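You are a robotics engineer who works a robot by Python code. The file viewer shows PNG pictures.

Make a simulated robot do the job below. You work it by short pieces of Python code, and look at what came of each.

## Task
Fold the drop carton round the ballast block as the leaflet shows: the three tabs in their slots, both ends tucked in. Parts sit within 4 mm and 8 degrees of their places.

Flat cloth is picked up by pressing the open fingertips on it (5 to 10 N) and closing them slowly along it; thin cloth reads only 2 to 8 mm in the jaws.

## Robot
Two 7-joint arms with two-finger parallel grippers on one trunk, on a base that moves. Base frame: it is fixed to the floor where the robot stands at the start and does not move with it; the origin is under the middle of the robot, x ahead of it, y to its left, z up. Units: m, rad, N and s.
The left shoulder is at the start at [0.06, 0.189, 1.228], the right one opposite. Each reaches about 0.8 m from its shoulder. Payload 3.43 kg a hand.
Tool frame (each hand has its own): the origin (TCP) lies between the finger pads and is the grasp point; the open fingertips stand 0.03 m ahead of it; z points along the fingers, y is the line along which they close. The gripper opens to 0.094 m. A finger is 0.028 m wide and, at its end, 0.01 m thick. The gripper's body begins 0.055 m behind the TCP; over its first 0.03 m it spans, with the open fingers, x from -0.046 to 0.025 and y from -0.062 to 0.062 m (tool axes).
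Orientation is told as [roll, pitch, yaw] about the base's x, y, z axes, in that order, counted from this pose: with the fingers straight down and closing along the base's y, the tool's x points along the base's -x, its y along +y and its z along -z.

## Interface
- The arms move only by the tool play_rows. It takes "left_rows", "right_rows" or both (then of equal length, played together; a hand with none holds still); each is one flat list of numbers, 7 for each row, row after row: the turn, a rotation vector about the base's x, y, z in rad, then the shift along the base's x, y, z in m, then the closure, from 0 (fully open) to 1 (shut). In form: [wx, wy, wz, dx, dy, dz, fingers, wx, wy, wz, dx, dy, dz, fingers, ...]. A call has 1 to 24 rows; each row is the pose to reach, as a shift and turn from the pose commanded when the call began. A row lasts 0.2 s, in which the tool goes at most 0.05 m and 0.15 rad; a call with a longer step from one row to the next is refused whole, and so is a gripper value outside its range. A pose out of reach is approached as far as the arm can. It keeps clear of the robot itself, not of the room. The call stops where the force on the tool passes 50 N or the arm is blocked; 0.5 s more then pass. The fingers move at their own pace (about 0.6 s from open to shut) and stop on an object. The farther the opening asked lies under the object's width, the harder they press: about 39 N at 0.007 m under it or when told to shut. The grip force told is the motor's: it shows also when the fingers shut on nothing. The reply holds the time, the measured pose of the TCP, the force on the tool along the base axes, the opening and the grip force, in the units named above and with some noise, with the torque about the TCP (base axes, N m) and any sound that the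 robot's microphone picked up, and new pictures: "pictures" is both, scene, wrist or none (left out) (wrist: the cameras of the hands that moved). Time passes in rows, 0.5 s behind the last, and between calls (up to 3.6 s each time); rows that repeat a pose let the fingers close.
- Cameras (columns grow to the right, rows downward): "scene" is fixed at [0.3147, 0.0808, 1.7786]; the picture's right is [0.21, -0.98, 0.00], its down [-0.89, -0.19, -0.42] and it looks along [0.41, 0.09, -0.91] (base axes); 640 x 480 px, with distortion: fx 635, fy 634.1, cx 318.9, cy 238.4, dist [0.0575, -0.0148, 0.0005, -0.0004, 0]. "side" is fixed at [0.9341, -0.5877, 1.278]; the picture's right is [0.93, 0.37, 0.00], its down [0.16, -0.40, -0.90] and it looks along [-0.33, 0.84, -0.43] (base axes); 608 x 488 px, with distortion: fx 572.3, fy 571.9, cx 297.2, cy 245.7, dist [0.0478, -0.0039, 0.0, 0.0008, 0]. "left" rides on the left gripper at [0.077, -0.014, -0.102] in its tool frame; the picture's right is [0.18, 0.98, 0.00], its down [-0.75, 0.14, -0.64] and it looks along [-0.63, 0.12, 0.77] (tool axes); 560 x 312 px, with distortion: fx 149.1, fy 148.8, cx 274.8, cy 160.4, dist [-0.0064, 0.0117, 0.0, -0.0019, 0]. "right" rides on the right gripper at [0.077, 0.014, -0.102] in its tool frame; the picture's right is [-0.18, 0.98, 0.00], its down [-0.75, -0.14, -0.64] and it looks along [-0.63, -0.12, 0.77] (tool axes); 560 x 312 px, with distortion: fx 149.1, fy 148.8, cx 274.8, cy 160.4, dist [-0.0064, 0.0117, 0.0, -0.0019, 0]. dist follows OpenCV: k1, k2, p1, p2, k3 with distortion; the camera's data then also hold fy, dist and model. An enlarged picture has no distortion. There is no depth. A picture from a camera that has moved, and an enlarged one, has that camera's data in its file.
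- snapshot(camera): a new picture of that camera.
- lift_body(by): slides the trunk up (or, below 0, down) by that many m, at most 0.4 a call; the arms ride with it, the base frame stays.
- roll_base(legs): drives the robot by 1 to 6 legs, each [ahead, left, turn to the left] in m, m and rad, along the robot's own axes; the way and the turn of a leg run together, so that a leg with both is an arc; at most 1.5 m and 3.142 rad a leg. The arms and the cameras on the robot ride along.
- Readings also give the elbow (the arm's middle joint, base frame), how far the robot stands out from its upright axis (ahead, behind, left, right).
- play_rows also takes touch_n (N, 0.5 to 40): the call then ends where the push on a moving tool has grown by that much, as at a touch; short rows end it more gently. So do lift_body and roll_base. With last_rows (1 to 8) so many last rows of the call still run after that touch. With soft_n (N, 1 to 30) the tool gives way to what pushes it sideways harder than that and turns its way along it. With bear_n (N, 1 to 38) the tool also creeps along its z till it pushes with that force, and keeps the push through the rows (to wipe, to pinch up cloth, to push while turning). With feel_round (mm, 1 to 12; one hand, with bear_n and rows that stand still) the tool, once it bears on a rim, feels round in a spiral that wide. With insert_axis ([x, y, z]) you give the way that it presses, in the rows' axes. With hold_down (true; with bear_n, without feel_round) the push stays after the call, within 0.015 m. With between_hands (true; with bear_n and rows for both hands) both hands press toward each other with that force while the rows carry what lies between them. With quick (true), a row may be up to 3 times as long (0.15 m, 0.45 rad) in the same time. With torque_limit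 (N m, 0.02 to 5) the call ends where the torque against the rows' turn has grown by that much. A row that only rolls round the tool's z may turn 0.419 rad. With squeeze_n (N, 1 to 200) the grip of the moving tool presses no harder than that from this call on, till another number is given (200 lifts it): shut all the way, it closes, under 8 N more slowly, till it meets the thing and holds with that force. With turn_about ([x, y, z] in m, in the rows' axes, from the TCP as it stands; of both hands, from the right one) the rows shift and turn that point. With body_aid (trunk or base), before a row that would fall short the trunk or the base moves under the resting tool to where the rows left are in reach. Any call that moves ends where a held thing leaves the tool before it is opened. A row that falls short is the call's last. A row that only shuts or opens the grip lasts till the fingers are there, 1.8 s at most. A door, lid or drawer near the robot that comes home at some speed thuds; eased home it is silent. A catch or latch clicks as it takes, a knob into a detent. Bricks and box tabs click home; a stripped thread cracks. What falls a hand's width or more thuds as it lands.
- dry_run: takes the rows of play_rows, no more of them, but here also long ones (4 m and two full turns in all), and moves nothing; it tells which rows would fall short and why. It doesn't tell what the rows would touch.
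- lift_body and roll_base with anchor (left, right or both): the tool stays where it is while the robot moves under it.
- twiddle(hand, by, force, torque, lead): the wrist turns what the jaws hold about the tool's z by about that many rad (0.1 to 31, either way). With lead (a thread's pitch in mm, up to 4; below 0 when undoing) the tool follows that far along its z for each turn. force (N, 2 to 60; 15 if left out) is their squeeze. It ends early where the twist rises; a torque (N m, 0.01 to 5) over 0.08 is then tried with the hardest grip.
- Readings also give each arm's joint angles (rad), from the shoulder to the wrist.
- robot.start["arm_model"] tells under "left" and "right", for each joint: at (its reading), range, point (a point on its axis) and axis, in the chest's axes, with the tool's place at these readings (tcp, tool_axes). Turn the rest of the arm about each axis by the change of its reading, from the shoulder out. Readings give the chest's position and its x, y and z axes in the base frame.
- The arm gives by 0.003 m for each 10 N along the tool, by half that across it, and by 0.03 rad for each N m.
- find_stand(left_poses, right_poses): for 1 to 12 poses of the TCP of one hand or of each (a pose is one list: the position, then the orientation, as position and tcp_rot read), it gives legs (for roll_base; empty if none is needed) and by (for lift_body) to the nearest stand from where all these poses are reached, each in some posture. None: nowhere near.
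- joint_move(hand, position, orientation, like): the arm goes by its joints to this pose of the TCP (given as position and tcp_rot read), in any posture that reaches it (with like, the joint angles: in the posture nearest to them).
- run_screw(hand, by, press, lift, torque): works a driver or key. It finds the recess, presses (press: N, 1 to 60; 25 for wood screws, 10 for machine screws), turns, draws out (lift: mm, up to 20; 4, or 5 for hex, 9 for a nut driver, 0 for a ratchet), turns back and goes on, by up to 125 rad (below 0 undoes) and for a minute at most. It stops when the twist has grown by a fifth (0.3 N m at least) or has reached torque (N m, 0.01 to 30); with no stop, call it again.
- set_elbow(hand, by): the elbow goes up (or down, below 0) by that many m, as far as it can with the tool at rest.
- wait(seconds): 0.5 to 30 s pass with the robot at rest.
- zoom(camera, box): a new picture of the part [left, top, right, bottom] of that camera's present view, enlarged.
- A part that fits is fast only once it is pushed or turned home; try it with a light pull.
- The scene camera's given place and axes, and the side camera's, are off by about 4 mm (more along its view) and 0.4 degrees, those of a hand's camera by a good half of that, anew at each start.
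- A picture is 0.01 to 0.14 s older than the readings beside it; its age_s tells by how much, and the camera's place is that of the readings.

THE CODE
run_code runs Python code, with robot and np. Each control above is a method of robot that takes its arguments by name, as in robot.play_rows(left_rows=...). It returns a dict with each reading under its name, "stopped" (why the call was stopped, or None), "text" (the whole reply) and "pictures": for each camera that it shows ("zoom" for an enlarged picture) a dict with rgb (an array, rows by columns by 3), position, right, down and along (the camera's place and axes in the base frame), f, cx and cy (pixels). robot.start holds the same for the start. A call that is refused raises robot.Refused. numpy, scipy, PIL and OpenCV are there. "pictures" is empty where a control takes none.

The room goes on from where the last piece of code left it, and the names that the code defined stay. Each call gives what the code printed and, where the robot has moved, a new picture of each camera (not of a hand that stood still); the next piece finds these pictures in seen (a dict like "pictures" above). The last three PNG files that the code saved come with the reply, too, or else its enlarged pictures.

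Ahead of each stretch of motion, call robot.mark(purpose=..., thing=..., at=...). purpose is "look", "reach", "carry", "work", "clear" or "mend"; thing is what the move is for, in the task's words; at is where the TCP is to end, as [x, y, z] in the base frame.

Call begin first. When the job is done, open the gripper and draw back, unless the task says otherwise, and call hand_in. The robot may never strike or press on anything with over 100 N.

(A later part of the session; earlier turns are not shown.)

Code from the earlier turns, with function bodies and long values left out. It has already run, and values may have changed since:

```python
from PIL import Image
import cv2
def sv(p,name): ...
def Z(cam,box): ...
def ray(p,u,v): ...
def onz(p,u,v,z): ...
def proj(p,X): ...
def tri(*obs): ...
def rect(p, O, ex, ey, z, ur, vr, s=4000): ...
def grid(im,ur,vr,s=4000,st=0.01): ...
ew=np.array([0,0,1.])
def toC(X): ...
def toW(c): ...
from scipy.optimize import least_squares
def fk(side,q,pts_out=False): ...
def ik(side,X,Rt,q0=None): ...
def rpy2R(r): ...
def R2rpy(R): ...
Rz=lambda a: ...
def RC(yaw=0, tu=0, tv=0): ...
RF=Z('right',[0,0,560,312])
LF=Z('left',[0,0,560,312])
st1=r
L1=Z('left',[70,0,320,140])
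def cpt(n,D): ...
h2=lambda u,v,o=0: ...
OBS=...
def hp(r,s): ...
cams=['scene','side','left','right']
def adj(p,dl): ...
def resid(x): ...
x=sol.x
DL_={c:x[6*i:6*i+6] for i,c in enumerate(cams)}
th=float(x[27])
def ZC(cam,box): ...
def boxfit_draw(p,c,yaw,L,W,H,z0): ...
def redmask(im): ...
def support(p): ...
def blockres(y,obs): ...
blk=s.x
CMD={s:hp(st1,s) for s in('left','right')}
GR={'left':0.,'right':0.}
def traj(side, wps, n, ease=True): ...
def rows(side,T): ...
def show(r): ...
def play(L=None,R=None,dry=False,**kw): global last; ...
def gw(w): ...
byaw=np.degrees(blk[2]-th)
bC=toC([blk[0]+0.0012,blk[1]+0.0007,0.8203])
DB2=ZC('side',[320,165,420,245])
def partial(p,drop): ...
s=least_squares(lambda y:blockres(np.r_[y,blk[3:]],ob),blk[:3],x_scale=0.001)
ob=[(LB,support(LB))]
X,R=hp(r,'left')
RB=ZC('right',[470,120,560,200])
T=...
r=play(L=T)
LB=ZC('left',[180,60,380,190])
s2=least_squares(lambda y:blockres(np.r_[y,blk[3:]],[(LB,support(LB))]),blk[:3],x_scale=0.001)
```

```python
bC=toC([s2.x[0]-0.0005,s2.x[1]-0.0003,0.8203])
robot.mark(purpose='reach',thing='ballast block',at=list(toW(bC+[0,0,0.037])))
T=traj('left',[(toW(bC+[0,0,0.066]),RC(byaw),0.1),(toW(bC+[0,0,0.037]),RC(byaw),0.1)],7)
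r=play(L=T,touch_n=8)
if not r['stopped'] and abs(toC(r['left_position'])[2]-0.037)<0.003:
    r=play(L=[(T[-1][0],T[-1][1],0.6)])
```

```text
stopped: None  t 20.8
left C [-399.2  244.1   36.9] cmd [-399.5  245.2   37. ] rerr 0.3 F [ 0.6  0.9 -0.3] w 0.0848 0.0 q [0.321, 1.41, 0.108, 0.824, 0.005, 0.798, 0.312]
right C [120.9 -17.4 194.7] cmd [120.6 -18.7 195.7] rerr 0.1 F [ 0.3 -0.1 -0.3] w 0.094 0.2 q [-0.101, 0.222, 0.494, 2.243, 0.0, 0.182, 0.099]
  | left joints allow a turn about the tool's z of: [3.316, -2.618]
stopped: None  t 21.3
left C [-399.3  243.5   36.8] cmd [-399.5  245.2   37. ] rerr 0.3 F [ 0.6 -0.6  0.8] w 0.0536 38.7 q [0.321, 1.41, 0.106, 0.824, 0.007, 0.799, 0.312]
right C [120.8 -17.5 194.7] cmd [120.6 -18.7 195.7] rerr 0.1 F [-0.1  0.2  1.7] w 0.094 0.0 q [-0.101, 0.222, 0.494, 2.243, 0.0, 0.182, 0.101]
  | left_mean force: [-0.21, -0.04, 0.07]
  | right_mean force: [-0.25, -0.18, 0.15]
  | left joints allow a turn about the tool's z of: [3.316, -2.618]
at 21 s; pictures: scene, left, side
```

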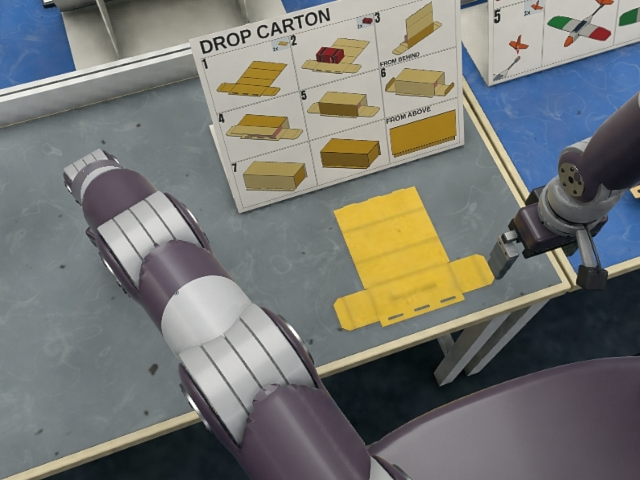

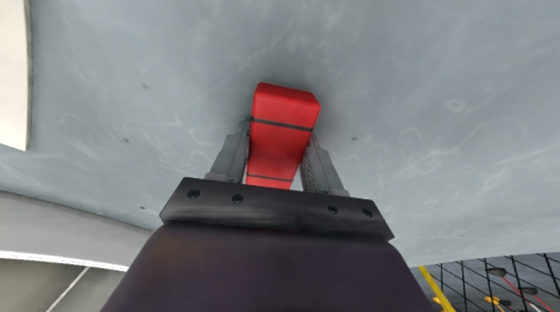

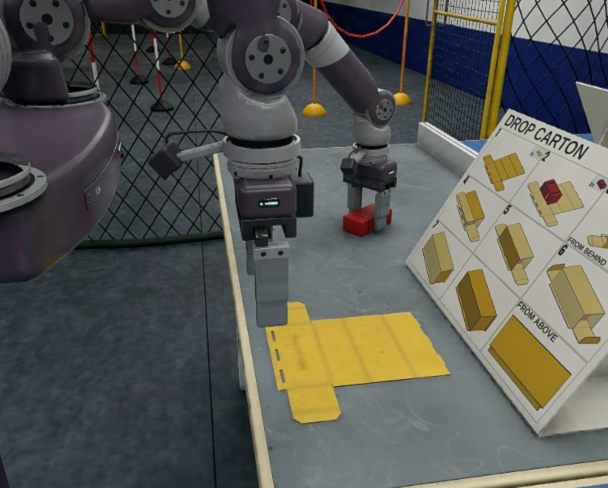

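```python
LB=ZC('left',[190,70,380,195]);DB2=ZC('side',[320,165,420,245])
def topfit(p,y0):
    N,s_=support(p);A=np.arange(0,360,5);k=(A>=170)|(A<=10)
    return least_squares(lambda y:blockres(np.r_[y,blk[3:]],[(p,(N,s_)),(DB2,partial(DB2,lambda a:215<a<300))]),y0,x_scale=0.001,loss='soft_l1')
s3=topfit(LB,s2.x);print(s3.x-s2.x,np.sqrt(np.mean(s3.fun**2)))
X,R=hp(r,'left');print('block in tool',R.T@(np.r_[s3.x[:2],0.8203]-X))
def drawfingers(im,p,X,R,w,col=(0,255,255)):
    for sg in(-1,1):
        V=np.array([X+R@np.array([i*0.014,sg*(w/2+j*0.01),k]) for i in(-1,1) for j in(0,1) for k in(0.0,0.03)]);q=proj(p,V)
        for i in range(8):
            for j in range(i):
                if bin(i^j).count('1')==1: cv2.line(im,tuple(np.round(q[i]*16).astype(int)),tuple(np.round(q[j]*16).astype(int)),col,1,cv2.LINE_AA,4)
    return im
Image.fromarray(drawfingers(boxfit_draw(LB,s3.x[:2],s3.x[2],*blk[3:6],0.8203),LB,X,R,0.0536)).resize((1120,624),Image.BICUBIC).save('a.png')
Image.fromarray(drawfingers(DB2['rgb'].copy(),DB2,X,R,0.0536)).save('b.png')
RB=ZC('right',[470,120,560,200]);sv(RB,'c.png')
```

```text
[-0.00081357 -0.00141851  0.00887343] 1.9208762127138144
block in tool [-0.00043938 -0.00086009  0.03680194]
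at 21 s; pictures: a.png, b.png, c.png
```

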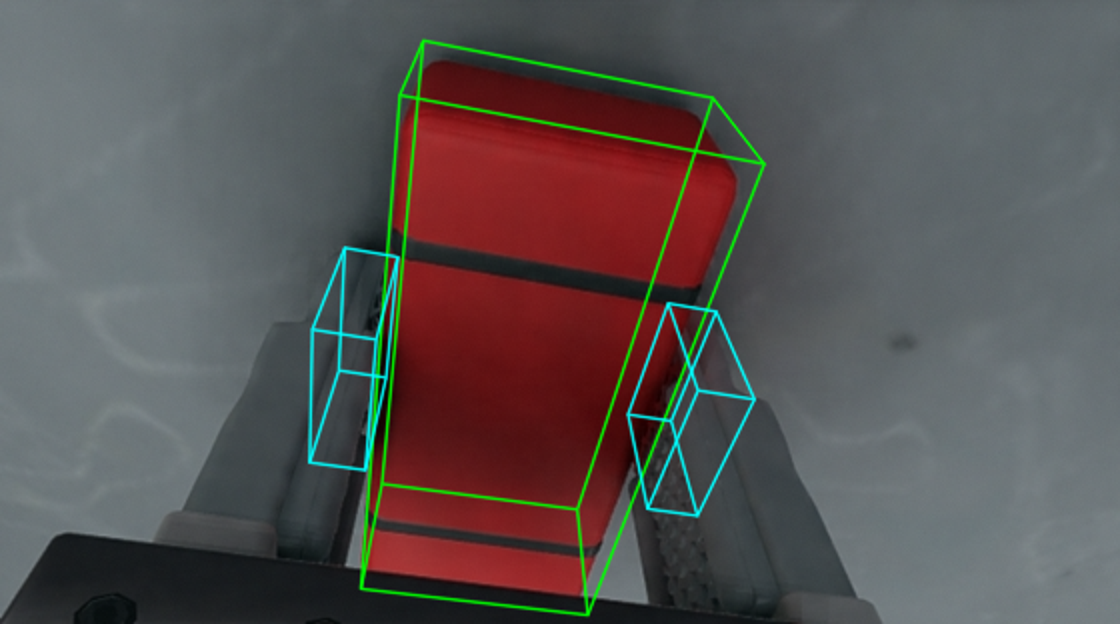

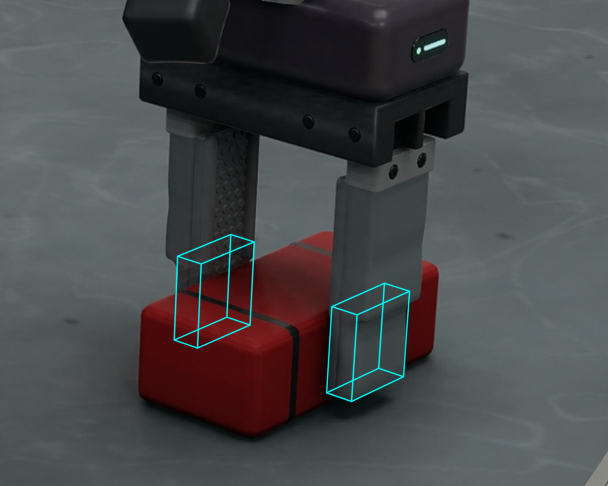

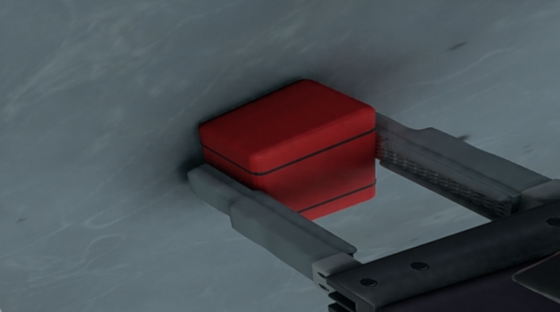

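```python
robot.mark(purpose='carry',thing='ballast block',at=list(toW([0,0.0389,0.039])))
TL=traj('left',[(toW(bC+[0.01,-0.01,0.075]),RC(byaw+3),0.6),(toW([-0.24,0.12,0.11]),RC(62),0.6),(toW([-0.03,0.043,0.08]),RC(88),0.6),(toW([0,0.0389,0.055]),RC(90),0.6)],20)
TR=traj('right',[(toW([0.17,0.16,0.16]),RC(90),0.0)],15);TR+=[TR[-1]]*5
play(L=TL,R=TR,dry=True)
r=play(L=TL,R=TR)
r2=robot.wait(seconds=1.0);print([ (k,v) for k,v in r2.items() if 'force' in k or 'moment' in k])
```

```text
every row is in reach
stopped: None  t 26.5
left C [ 1.2 39.1 57.6] cmd [ 0.  38.9 55. ] rerr 0.2 F [ 0.5  0.1 -2.5] w 0.0534 39.3 q [-0.649, 0.833, 0.511, 1.552, 0.003, 0.243, 2.217]
right C [173.1 161.2 159.8] cmd [170. 160. 160.] rerr 0.4 F [-0.4  0.   0.2] w 0.094 0.1 q [0.054, 0.719, 0.307, 1.58, -0.005, 0.538, -1.616]
  | left joints allow a turn about the tool's z of: [5.236, -0.698]
  | right joints allow a turn about the tool's z of: [4.538, -1.396]
[('left_force', [-0.5, -0.8, -2.7]), ('left_mean force', [-0.01, 0.33, -2.6]), ('left_moment', [0.0, 0.0, 0.0]), ('left_gripper_force', 39.1), ('right_force', [0.4, -0.9, -0.1]), ('right_mean force', [-0.06, -0.51, -0.11]), ('right_moment', [0.02, 0.0, -0.03]), ('right_gripper_force', 0.1)]
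at 27 s; pictures: scene, right, left, side
```

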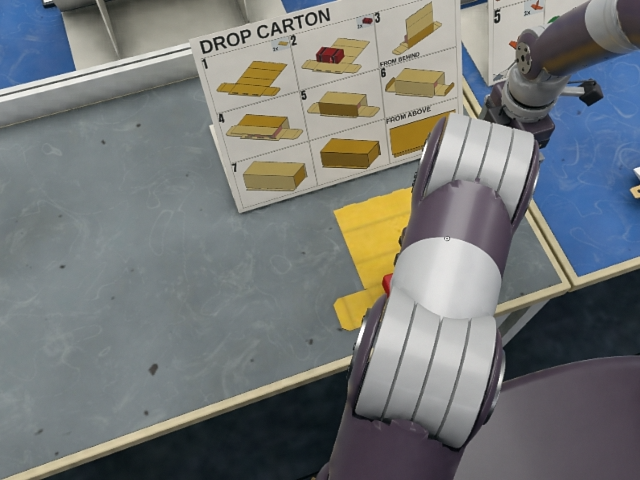

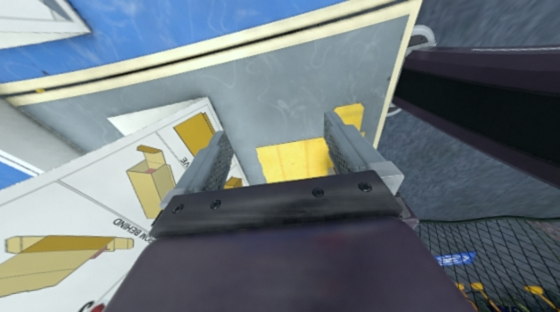

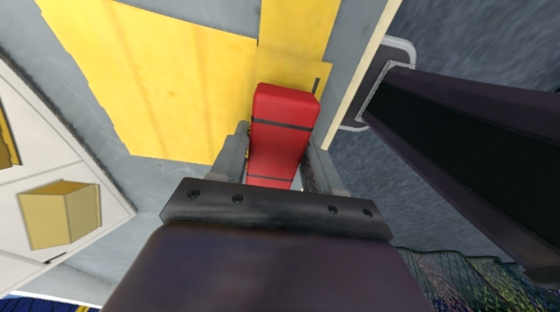

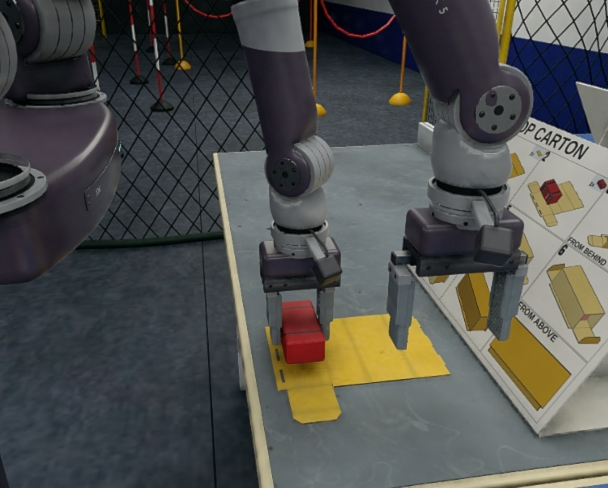

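```python
DIM=x[28:38].copy()
def line3(im,p,A,B,col=(0,255,0),n=1):
    q=proj(p,np.array([A,B]))
    if ((np.array([A,B])-p['position'])@p['along']).min()>0.005 and np.abs(q).max()<1e4:
        cv2.line(im,tuple(np.round(q[0]*16).astype(int)),tuple(np.round(q[1]*16).astype(int)),col,n,cv2.LINE_AA,4)
TK=0.002
def flatdraw(im,p,off=(0,0,0)):
    a,b,L,vn,e,e2,v0,v1,v2,v3=DIM
    P=[(-a,0),(a,0),(a,v0),(e2,v0),(e,v1),(e,v2),(e2,v3),(a,v3),(a,vn),(b,vn),(b,L),(-b,L),(-b,vn),(-a,vn),(-a,v3),(-e2,v3),(-e,v2),(-e,v1),(-e2,v0),(-a,v0),(-a,0)]
    for i in range(len(P)-1): line3(im,p,toW([*P[i],TK]),toW([*P[i+1],TK]),(255,0,255))
    return im
LB=ZC('left',[180,10,380,130]);DB2=ZC('side',[255,290,385,430])
X,R=hp(r2,'left');print(toC(X))
N,s_=support(DB2)
def bres3(y,obs):
    cx,cy,z0,yaw=y;L,W,H,rr=blk[3:];a=np.array([np.cos(yaw),np.sin(yaw),0]);b=np.array([-a[1],a[0],0]);out=[]
    V=np.array([[cx,cy,z0+H/2]+i*a*(L/2-rr)+j*b*(W/2-rr)+k*ew*(H/2-rr) for i in(-1,1) for j in(-1,1) for k in(-1,1)])
    for p,(N,s) in obs:
        q=proj(p,V);rad=rr*p['f']/((V-p['position'])@p['along']);out+=list(((q@N.T)+rad[:,None]).max(0)-s)
    return np.array(out)
s4=least_squares(bres3,[X[0],X[1],X[2]-0.037,th+np.pi/2],args=([(DB2,support(DB2)),(LB,partial(LB,lambda a:0<a<180))],),x_scale=0.001,loss='soft_l1')
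print(toC(s4.x[:3])*1000,np.degrees(s4.x[3]-th),np.sqrt(np.mean(s4.fun**2)))
for nm,p in(('a',LB),('b',DB2)):
    Image.fromarray(flatdraw(boxfit_draw(p,s4.x[:2],s4.x[3],*blk[3:6],s4.x[2]),p)).resize((p['rgb'].shape[1]*2,p['rgb'].shape[0]*2),Image.BICUBIC).save(nm+'.png')
```

```text
[0.00144007 0.03906252 0.0576    ]
[ 1.27658557 39.42127072 20.40627075] 88.74631026797228 3.7240876343456253
at 27 s; pictures: a.png, b.png
```

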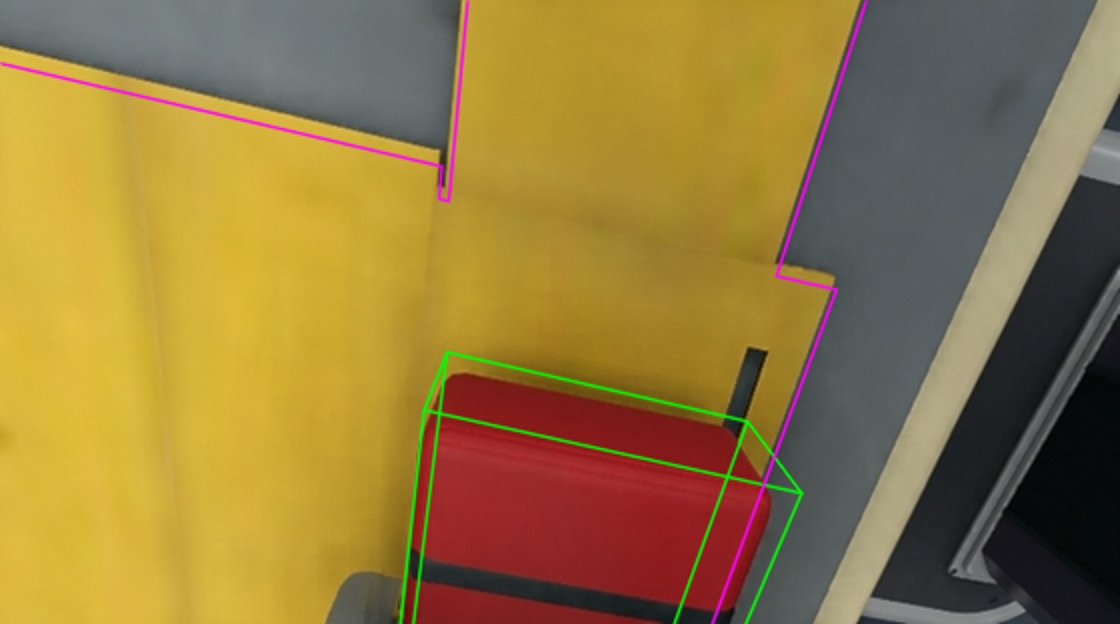

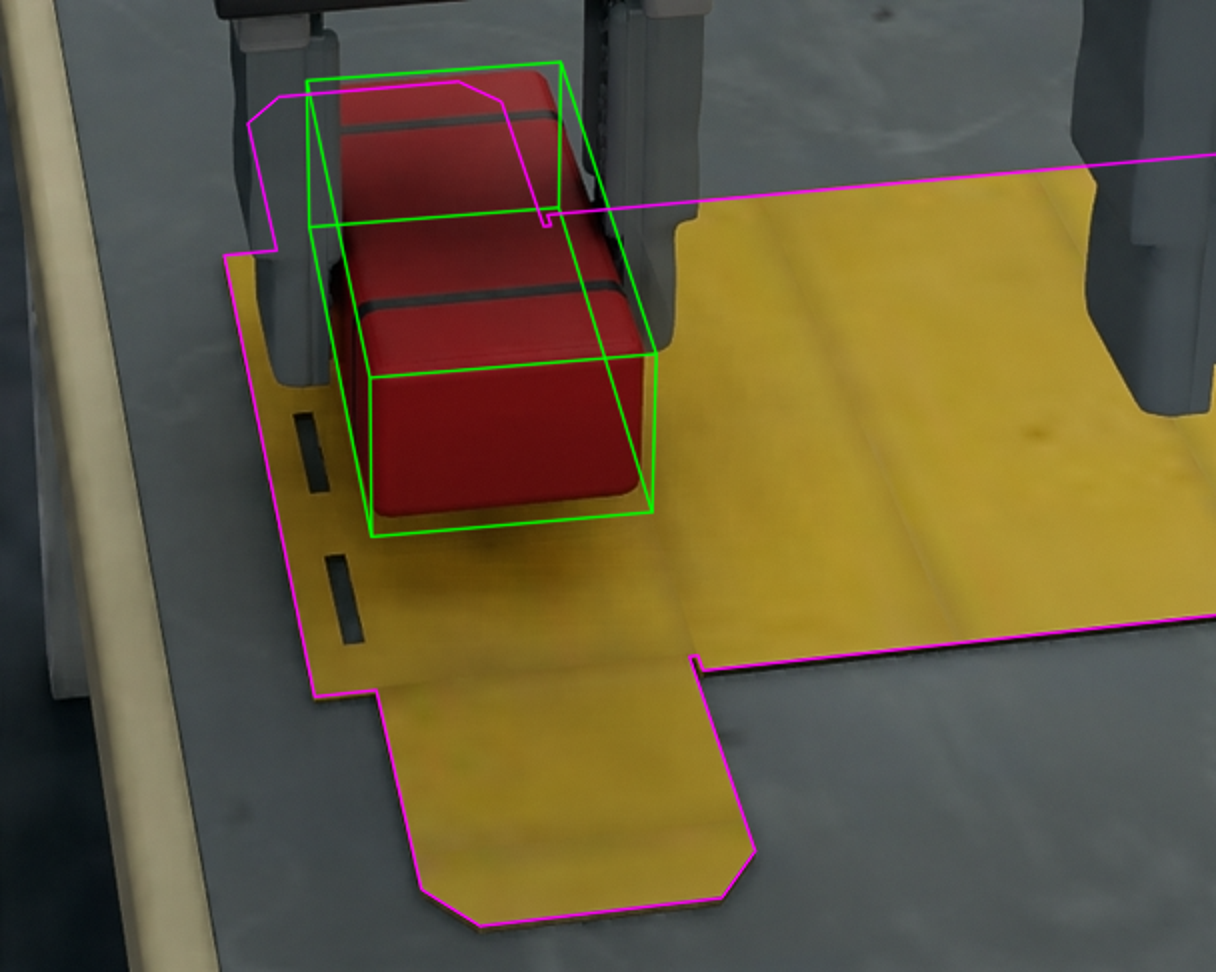

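```python
st2=r2
L2=Z('left',[20,0,350,184]);R2=Z('right',[200,90,390,196]);G3=Z('side',[380,245,530,365])
Image.fromarray(L2['rgb']).resize((1120,624),Image.BICUBIC).save('a.png')
Image.fromarray(R2['rgb']).resize((1120,624),Image.BICUBIC).save('b.png')
X,R=hp(st2,'right');G3c=adj(G3,DL_['side'])
Image.fromarray(drawfingers(G3['rgb'].copy(),G3c,X,R,0.094)).resize((1216,972),Image.BICUBIC).save('c.png')
```

```text
at 27 s; pictures: a.png, b.png, c.png
```

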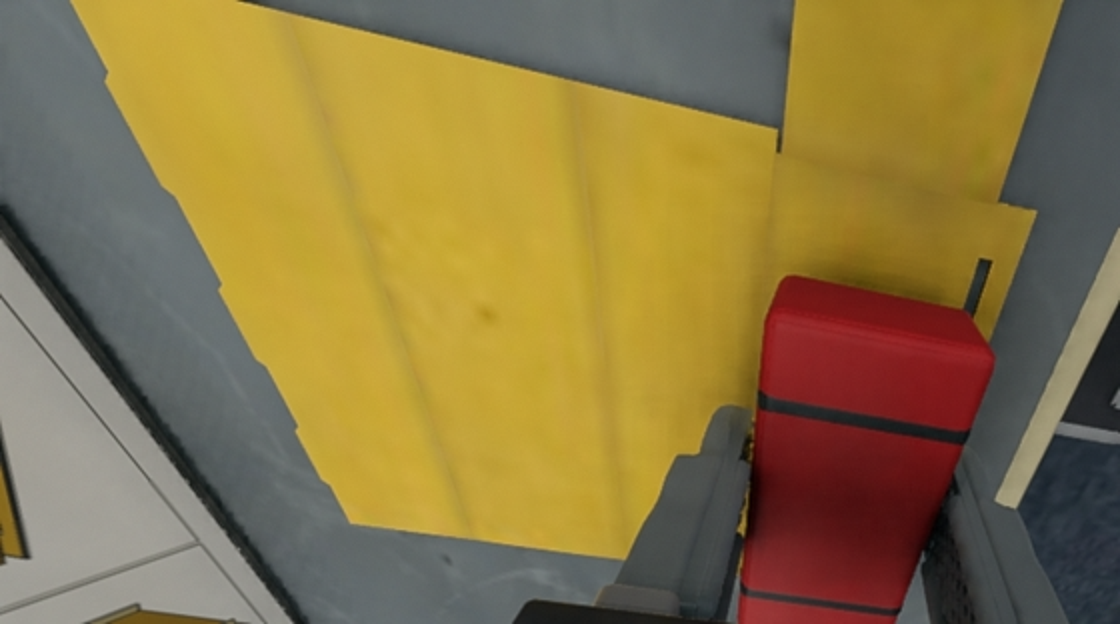

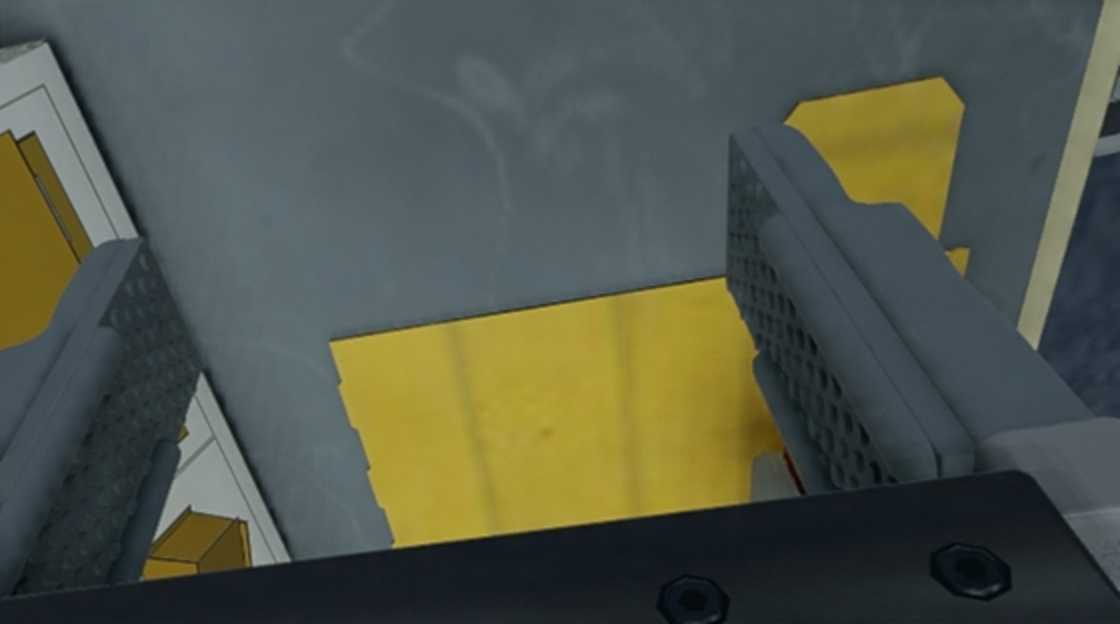

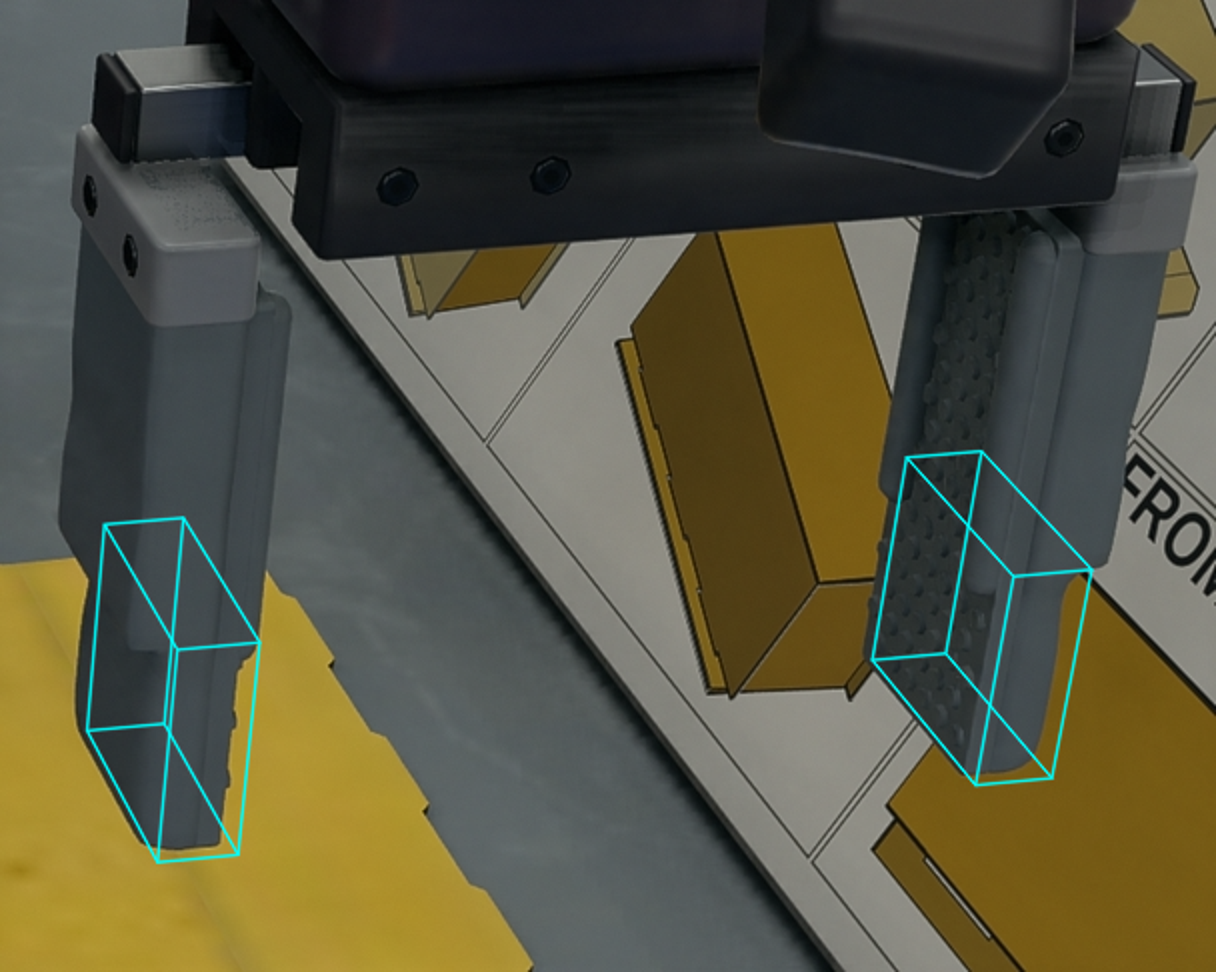

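```python
OBS+=[('left',L2,{k:h2(*v) for k,v in dict(nearR=(1036,210),notchR=(778,128),farL=(350,523)).items()}),
('right',R2,{k:h2(*v) for k,v in dict(farR=(330,341),R0=(964,104),R1=(942,77),R2=(801,102),nearR=(969,249)).items()})]
hr2=hp(st2,'right');hl2=hp(st2,'left')
# (cam, pic, hand pose, kind, signs, uv, sigma)
TP=[('right',R2,hr2,'pad',(1,1),h2(730,133),1.5),('right',R2,hr2,'pad',(-1,1),h2(726,288),2),('right',R2,hr2,'pad',(1,-1),h2(142,238),1.5),('right',R2,hr2,'pad',(-1,-1),h2(201,369),3),
('side',G3,hr2,'pad',(1,1),h2(218,846),2.5),('side',G3,hr2,'pad',(1,-1),h2(966,772),2.5),('side',G3,hr2,'pad',(-1,-1),h2(864,656),2.5),
('left',L1,hp(st1,'left'),'pad',(1,-1),h2(694,1146,624),1.5),
('side',G3,hr2,'s2',(1,1),h2(397,187),2),('side',G3,hr2,'s1',(1,1),h2(550,174),2),('side',G3,hr2,'s2',(1,-1),h2(1063,137),2),
('right',R2,hr2,'s1',(1,1),h2(693,600),2),('right',R2,hr2,'s2',(1,1),h2(970,571),2)]
for k,sg,uv in[('s2',-1,(353,417)),('s1',-1,(430,409)),('s1',1,(637,384)),('s2',1,(731,372))]: TP.append(('right',RF,hp(robot.start,'right'),k,(1,sg),h2(*uv),0.8))
for k,sg,uv in[('s2',-1,(385,1011)),('s1',-1,(475,1021)),('s1',1,(665,1042)),('s2',1,(737,1049))]: TP.append(('left',LF,hp(robot.start,'left'),k,(1,sg),h2(*uv,624),0.8))
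def resid2(x):
    out=list(resid(x[:41]));dl={c:x[6*i:6*i+6] for i,c in enumerate(cams)};fx,fy,fz,sx,y1,y2,sz=x[41:48]
    for c,p,(X,R),k,sg,uv,sd_ in TP:
        t={'pad':(sg[0]*fx,sg[1]*fy,fz),'s1':(sx,sg[1]*y1,sz),'s2':(sx,sg[1]*y2,sz)}[k]
        out+=list((proj(adj(p,dl[c]),X+R@np.array(t))[0]-uv)/sd_)
    out+=[(fz-0.0298)/0.0005]
    return np.array(out)
sol=least_squares(resid2,np.r_[x[:41],0.0135,0.048,0.03,0.02,0.025,0.042,-0.06],x_scale=0.001,loss='soft_l1',f_scale=2);xx=sol.x
sd=np.sqrt(np.diag(np.linalg.inv(sol.jac.T@sol.jac)))
for i,c in enumerate(cams): print(c,np.degrees(xx[6*i:6*i+3]).round(2),(xx[6*i+3:6*i+6]*1000).round(1))
print('pose',xx[24:28].round(4),sd[24:28].round(4),np.degrees(xx[27]),'shift',toC(xx[24:27])*1000);print('dims',(xx[28:38]*1000).round(1));print((xx[38:]*1000).round(1),np.sqrt(np.mean(sol.fun**2)),np.abs(sol.fun).max())
print(sol.fun[-43:].round(1))
```

```text
scene [ 0.37  0.3  -0.1 ] [-0.4 -2.  -1.2]
side [-0.2 -0.1  0. ] [-0.5 -3.1 -3.5]
left [ 0.26 -0.1  -0.02] [-1.2 -2.  -0.5]
right [-0.15 -0.12  0.15] [0.1 1.1 1.5]
pose [ 0.6699 -0.0184  0.8208  0.5401] [0.0003 0.0003 0.0006 0.0012] 30.946745408400105 shift [0.14927046 0.14708915 0.52419084]
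dims [ 70.7  74.9 220.1  68.8 131.5 121.5  10.9  19.   59.3  67.3]
[  7.5  63.5 -48.8  13.2  47.8  29.7  24.5  21.6  39.2 -64.3] 0.7246993325421566 2.631587224374755
[-0.4 -0.7 -0.2 -2.2 -2.2 -0.7 -1.2 -1.   0.5 -0.9 -0.5 -0.3  0.6 -0.6
  1.8 -0.1  0.5  0.2  0.2  0.6  0.7  0.1 -0.5  2.6  2.   1.7  1.3 -0.9
 -0.2 -1.3 -0.7 -0.6 -0.3  0.1  0.3 -0.5 -1.3 -0.6  0.5 -0.1 -0.4  0.5
 -0.2]
at 27 s; pictures: none, as the robot has not moved
```

```python
DL_={c:xx[6*i:6*i+6] for i,c in enumerate(cams)};DIM=xx[28:38].copy()
th=float(xx[27]);O=np.array([xx[24],xx[25],0.8189])
ev=np.array([np.cos(th),np.sin(th),0]);eu=np.array([ev[1],-ev[0],0])
def sync(r):
    for s in('left','right'): CMD[s]=hp(r,s)
sync(st2)
robot.mark(purpose='carry',thing='ballast block',at=list(toW([0.0005,0.0391,0.040])))
T=traj('left',[(toW([0.0005,0.0391,0.046]),RC(90),0.6),(toW([0.0005,0.0391,0.036]),RC(90),0.6)],10)
r=play(L=T,touch_n=4)
r2=robot.wait(seconds=0.5);print(r2['left_mean force'],r2['left_position'])
```

```text
stopped: stopped in row 9 (left hand): the force on the tool changed by as much as was asked; the commanded pose now lies on the row's line, as far along as the tool got  t 29.8
left C [ 0.1 39.3 40.3] cmd [ 0.1 39.3 40.3] rerr 0.0 F [-0.2  0.4 -1.7] w 0.0534 39.1 q [-0.649, 0.887, 0.515, 1.511, 0.005, 0.225, 2.217]
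right C [173.  161.4 161.1] cmd [173.  161.3 161.1] rerr 0.0 F [-0.4 -0.   0.6] w 0.094 0.0 q [0.054, 0.719, 0.307, 1.58, -0.005, 0.538, -1.618]
  | left joints allow a turn about the tool's z of: [5.236, -0.698]
  | stopped in row 9 (left hand): the force on the tool changed by as much as was asked; the commanded pose now lies on the row's line, as far along as the tool got
[0.03, -0.34, -2.31] [0.7036, 0.0021, 0.8591]
at 30 s; pictures: scene, left, side
```

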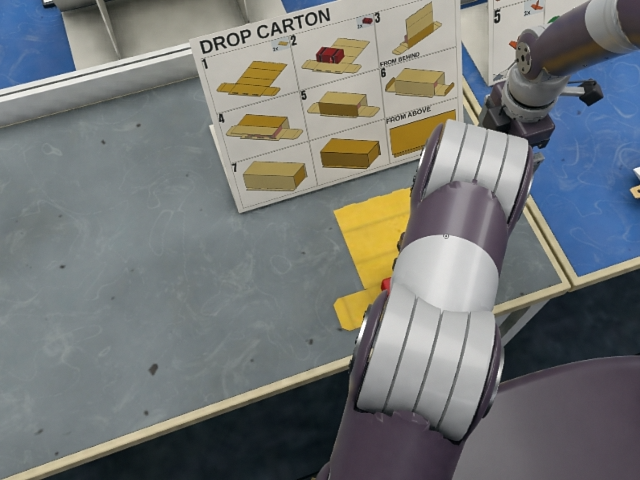

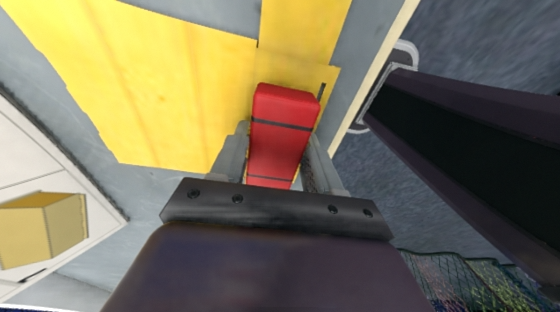

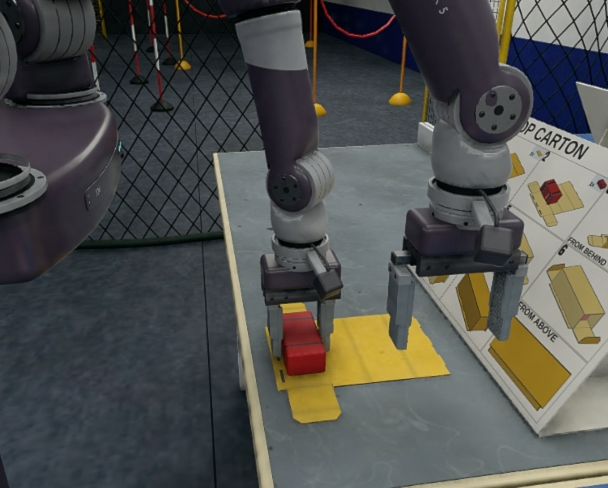

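```python
sync(r2)
robot.mark(purpose='work',thing='ballast block (hold the carton down)',at=list(CMD['left'][0]))
r=play(L=[(CMD['left'][0],CMD['left'][1],0.6)]*4,bear_n=7,hold_down=True)
def at(c,R,loc): return toW(c)-R@np.array(loc)
WR=0.064;PADF=lambda w:(0,-w/2,0.030)
Rr=RC(90,0,3.5)
robot.mark(purpose='reach',thing='long panel of the drop carton',at=list(at([0.0455,0.229,0.0],Rr,PADF(WR))))
TR=traj('right',[(at([0.07,0.228,0.05],Rr,PADF(WR)),Rr,gw(WR)),(at([0.0455,0.229,0.010],Rr,PADF(WR)),Rr,gw(WR))],12)
TR=[(a,b,gw(WR)) for a,b,c in TR]
play(R=TR,dry=True)
```

```text
stopped: None  t 31.4
left C [-0.1 39.4 40. ] cmd [-0.1 39.4 40. ] rerr 0.0 F [-2.7 -0.4  5.4] w 0.0534 39.2 q [-0.649, 0.888, 0.517, 1.51, -0.005, 0.222, 2.234]
right C [172.7 161.1 161.2] cmd [173.  161.3 161.2] rerr 0.0 F [-0.5 -0.4 -0.2] w 0.094 0.0 q [0.054, 0.721, 0.307, 1.578, -0.005, 0.539, -1.616]
  | left_mean force: [-1.75, 0.76, 3.55]
  | right_mean force: [-0.28, -0.08, -0.12]
  | left joints allow a turn about the tool's z of: [5.236, -0.698]
every row is in reach
at 31 s; pictures: scene, side
```

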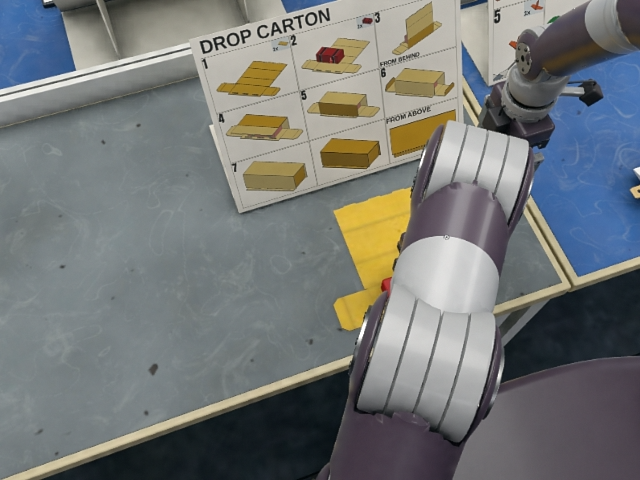

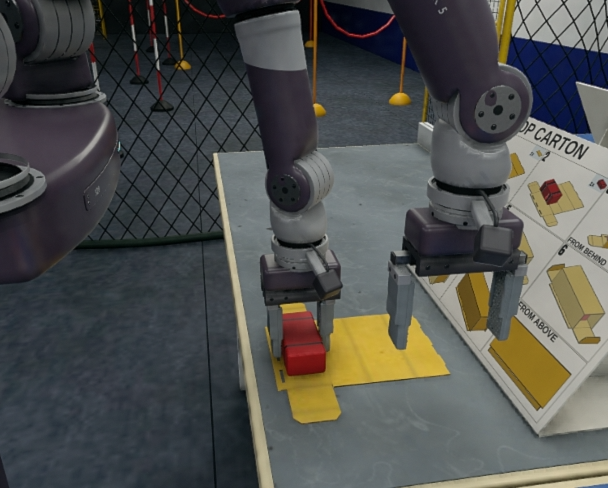

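```python
r=play(R=TR)
def ptC(r,s,loc):
    X,R=hp(r,s);return toC(X+R@np.array(loc))*1000
print('pad edge',ptC(r,'right',PADF(r['right_width'])))
p=ZC('side',[380,300,480,385]);X,R=hp(r,'right')
Image.fromarray(flatdraw(drawfingers(p['rgb'].copy(),p,X,R,r['right_width']),p)).save('a.png')
p=ZC('right',[190,70,390,182])
Image.fromarray(flatdraw(drawfingers(p['rgb'].copy(),p,X,R,r['right_width']),p)).resize((1120,624),Image.BICUBIC).save('b.png')
```

```text
stopped: None  t 34.1
left C [ 0.1 39.7 40. ] cmd [-0.1 39.4 40. ] rerr 0.1 F [-0.7  0.1  4.5] w 0.0534 38.5 q [-0.651, 0.888, 0.515, 1.51, -0.007, 0.222, 2.238]
right C [ 43.9 198.7  40.8] cmd [ 45.5 198.9  41.9] rerr 0.1 F [-1.1  0.2  0.5] w 0.064 0.0 q [-0.215, 1.197, 0.232, 1.138, 0.017, 0.632, -1.37]
  | right joints allow a turn about the tool's z of: [4.363, -1.571]
pad edge [ 43.96390502 228.84343437   8.90502398]
at 34 s; pictures: scene, right, side, a.png, b.png
```

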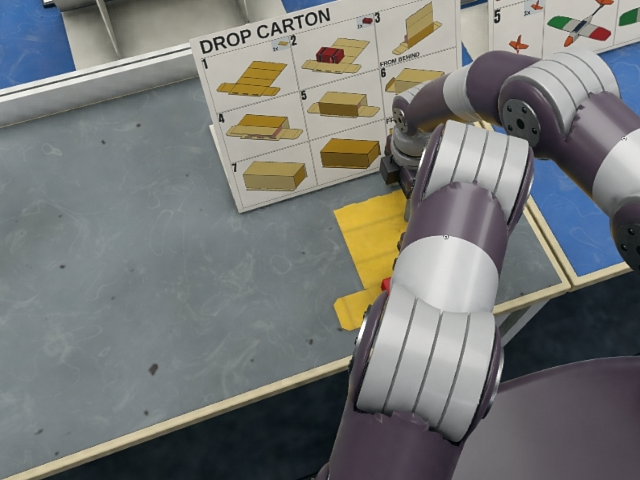

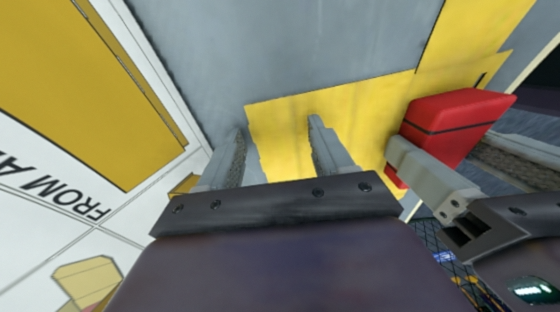

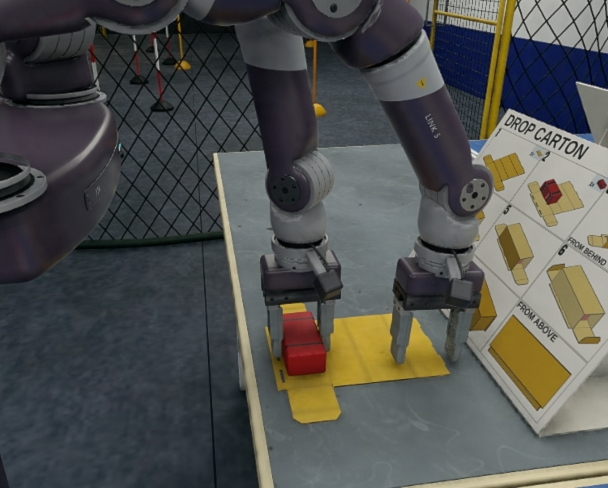

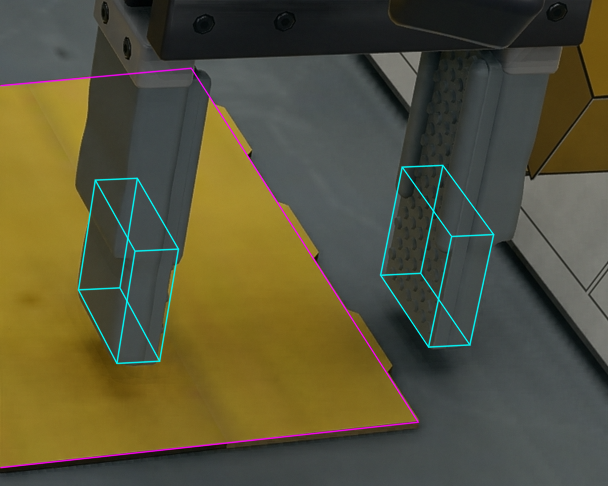

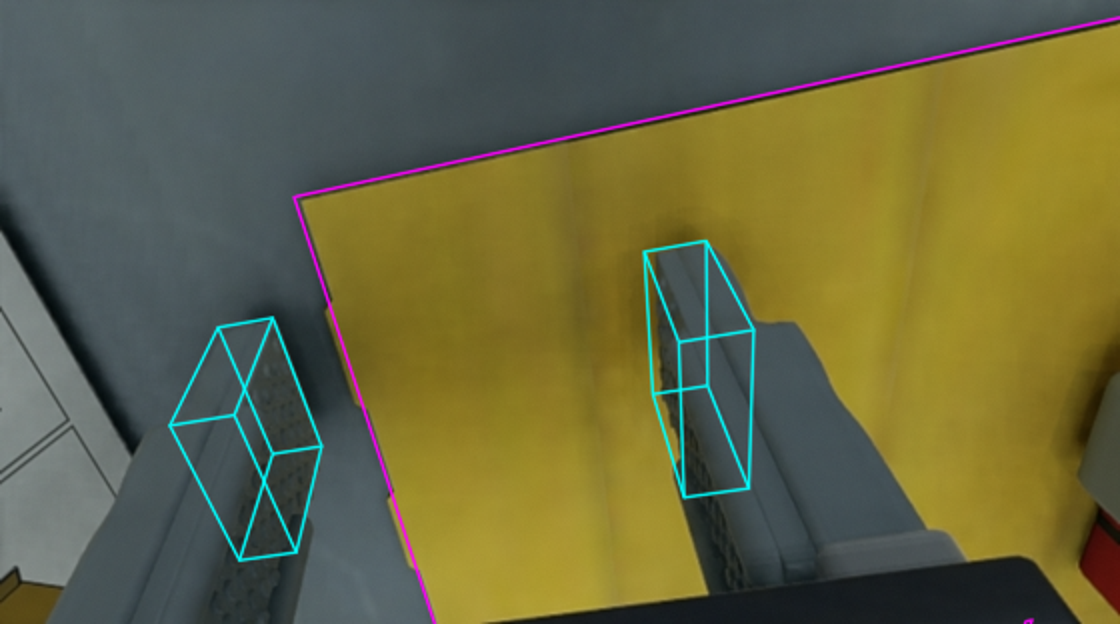

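```python
def rel(side,d,n,R=None,g=None):
    X0,R0_=CMD[side];dv=d[0]*eu+d[1]*ev+d[2]*ew
    return [(X0+dv*(i+1)/n,R0_ if R is None else R,GR[side] if g is None else g) for i in range(n)]
r=play(R=rel('right',[0.001,-0.002,-0.012],8),touch_n=2.5)
print('pad edge',ptC(r,'right',PADF(r['right_width'])))
r2=robot.wait(seconds=0.5);print(r2['right_mean force'],r2['left_mean force'],ptC(r2,'right',PADF(r['right_width'])))
```

```text
stopped: stopped in row 7 (right hand): the force on the tool changed by as much as was asked; the commanded pose now lies on the row's line, as far along as the tool got  t 36.0
left C [ 0.1 39.7 40. ] cmd [-0.1 39.4 40. ] rerr 0.1 F [ 0.5 -1.5  4. ] w 0.0534 39.4 q [-0.651, 0.888, 0.515, 1.51, -0.007, 0.222, 2.238]
right C [ 43.4 198.   33.5] cmd [ 43.4 198.   33.5] rerr 0.0 F [-0.2  0.  -0.6] w 0.064 0.1 q [-0.216, 1.213, 0.236, 1.127, 0.019, 0.621, -1.372]
  | right joints allow a turn about the tool's z of: [4.363, -1.571]
  | stopped in row 7 (right hand): the force on the tool changed by as much as was asked; the commanded pose now lies on the row's line, as far along as the tool got
pad edge [ 43.50108626 228.13528304   1.66531094]
[0.27, 0.0, -0.02] [-0.64, -0.31, 4.21] [ 43.50108626 228.13528304   1.66531094]
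at 36 s; pictures: scene, right, side
```

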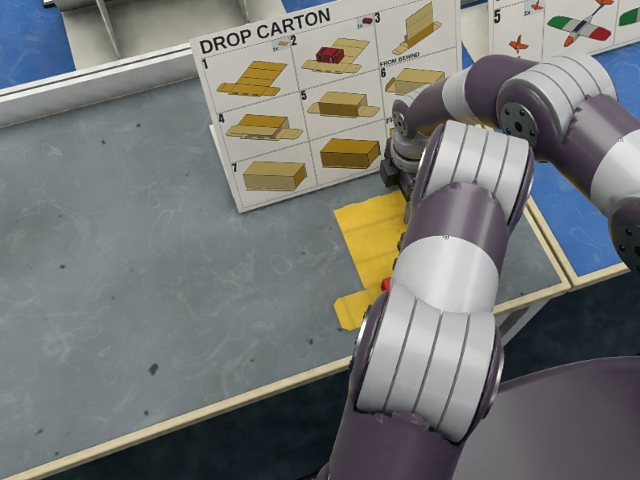

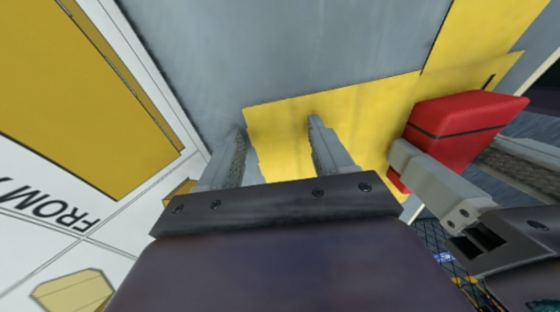

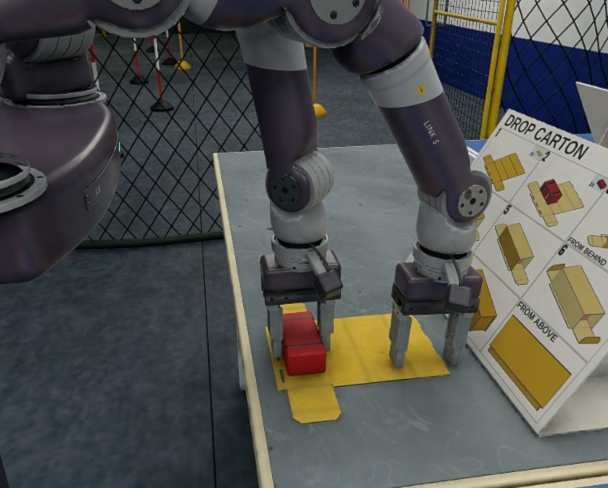

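```python
robot.mark(purpose='work',thing='long panel of the drop carton',at=list(CMD['right'][0]-0.008*ev))
r=play(R=rel('right',[0.0,-0.010,-0.0005],8),touch_n=3)
print('pad edge',ptC(r,'right',PADF(r['right_width'])))
r2=robot.wait(seconds=0.5);print(r2['right_mean force'],r2['left_mean force'],ptC(r2,'right',PADF(r['right_width'])))
def look(box_side=[380,300,480,385],box_r=[190,70,390,182]):
    p=ZC('side',box_side);sv(p,'a.png')
    p=ZC('right',box_r);Image.fromarray(p['rgb']).resize((1120,624),Image.BICUBIC).save('b.png')
look(box_r=[205,95,305,151])
```

```text
stopped: stopped in row 8 (right hand): the force on the tool changed by as much as was asked; the commanded pose now lies on the row's line, as far along as the tool got  t 38.6
left C [ 0.1 39.7 40. ] cmd [-0.1 39.4 40. ] rerr 0.1 F [-1.5 -0.3  4.7] w 0.0534 39.0 q [-0.651, 0.888, 0.515, 1.51, -0.007, 0.222, 2.238]
right C [ 42.5 190.8  35.4] cmd [ 42.5 190.8  35.4] rerr 0.0 F [0.3 1.5 0.5] w 0.0641 0.6 q [-0.222, 1.19, 0.251, 1.157, 0.019, 0.599, -1.367]
  | right joints allow a turn about the tool's z of: [4.363, -1.571]
  | stopped in row 8 (right hand): the force on the tool changed by as much as was asked; the commanded pose now lies on the row's line, as far along as the tool got
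pad edge [ 42.5943159  221.03343546   3.56236265]
[1.01, 0.43, 0.3] [-0.59, -0.04, 4.33] [ 43.46732074 221.35705157   2.5925879 ]
at 39 s; pictures: scene, right, side, a.png, b.png
```

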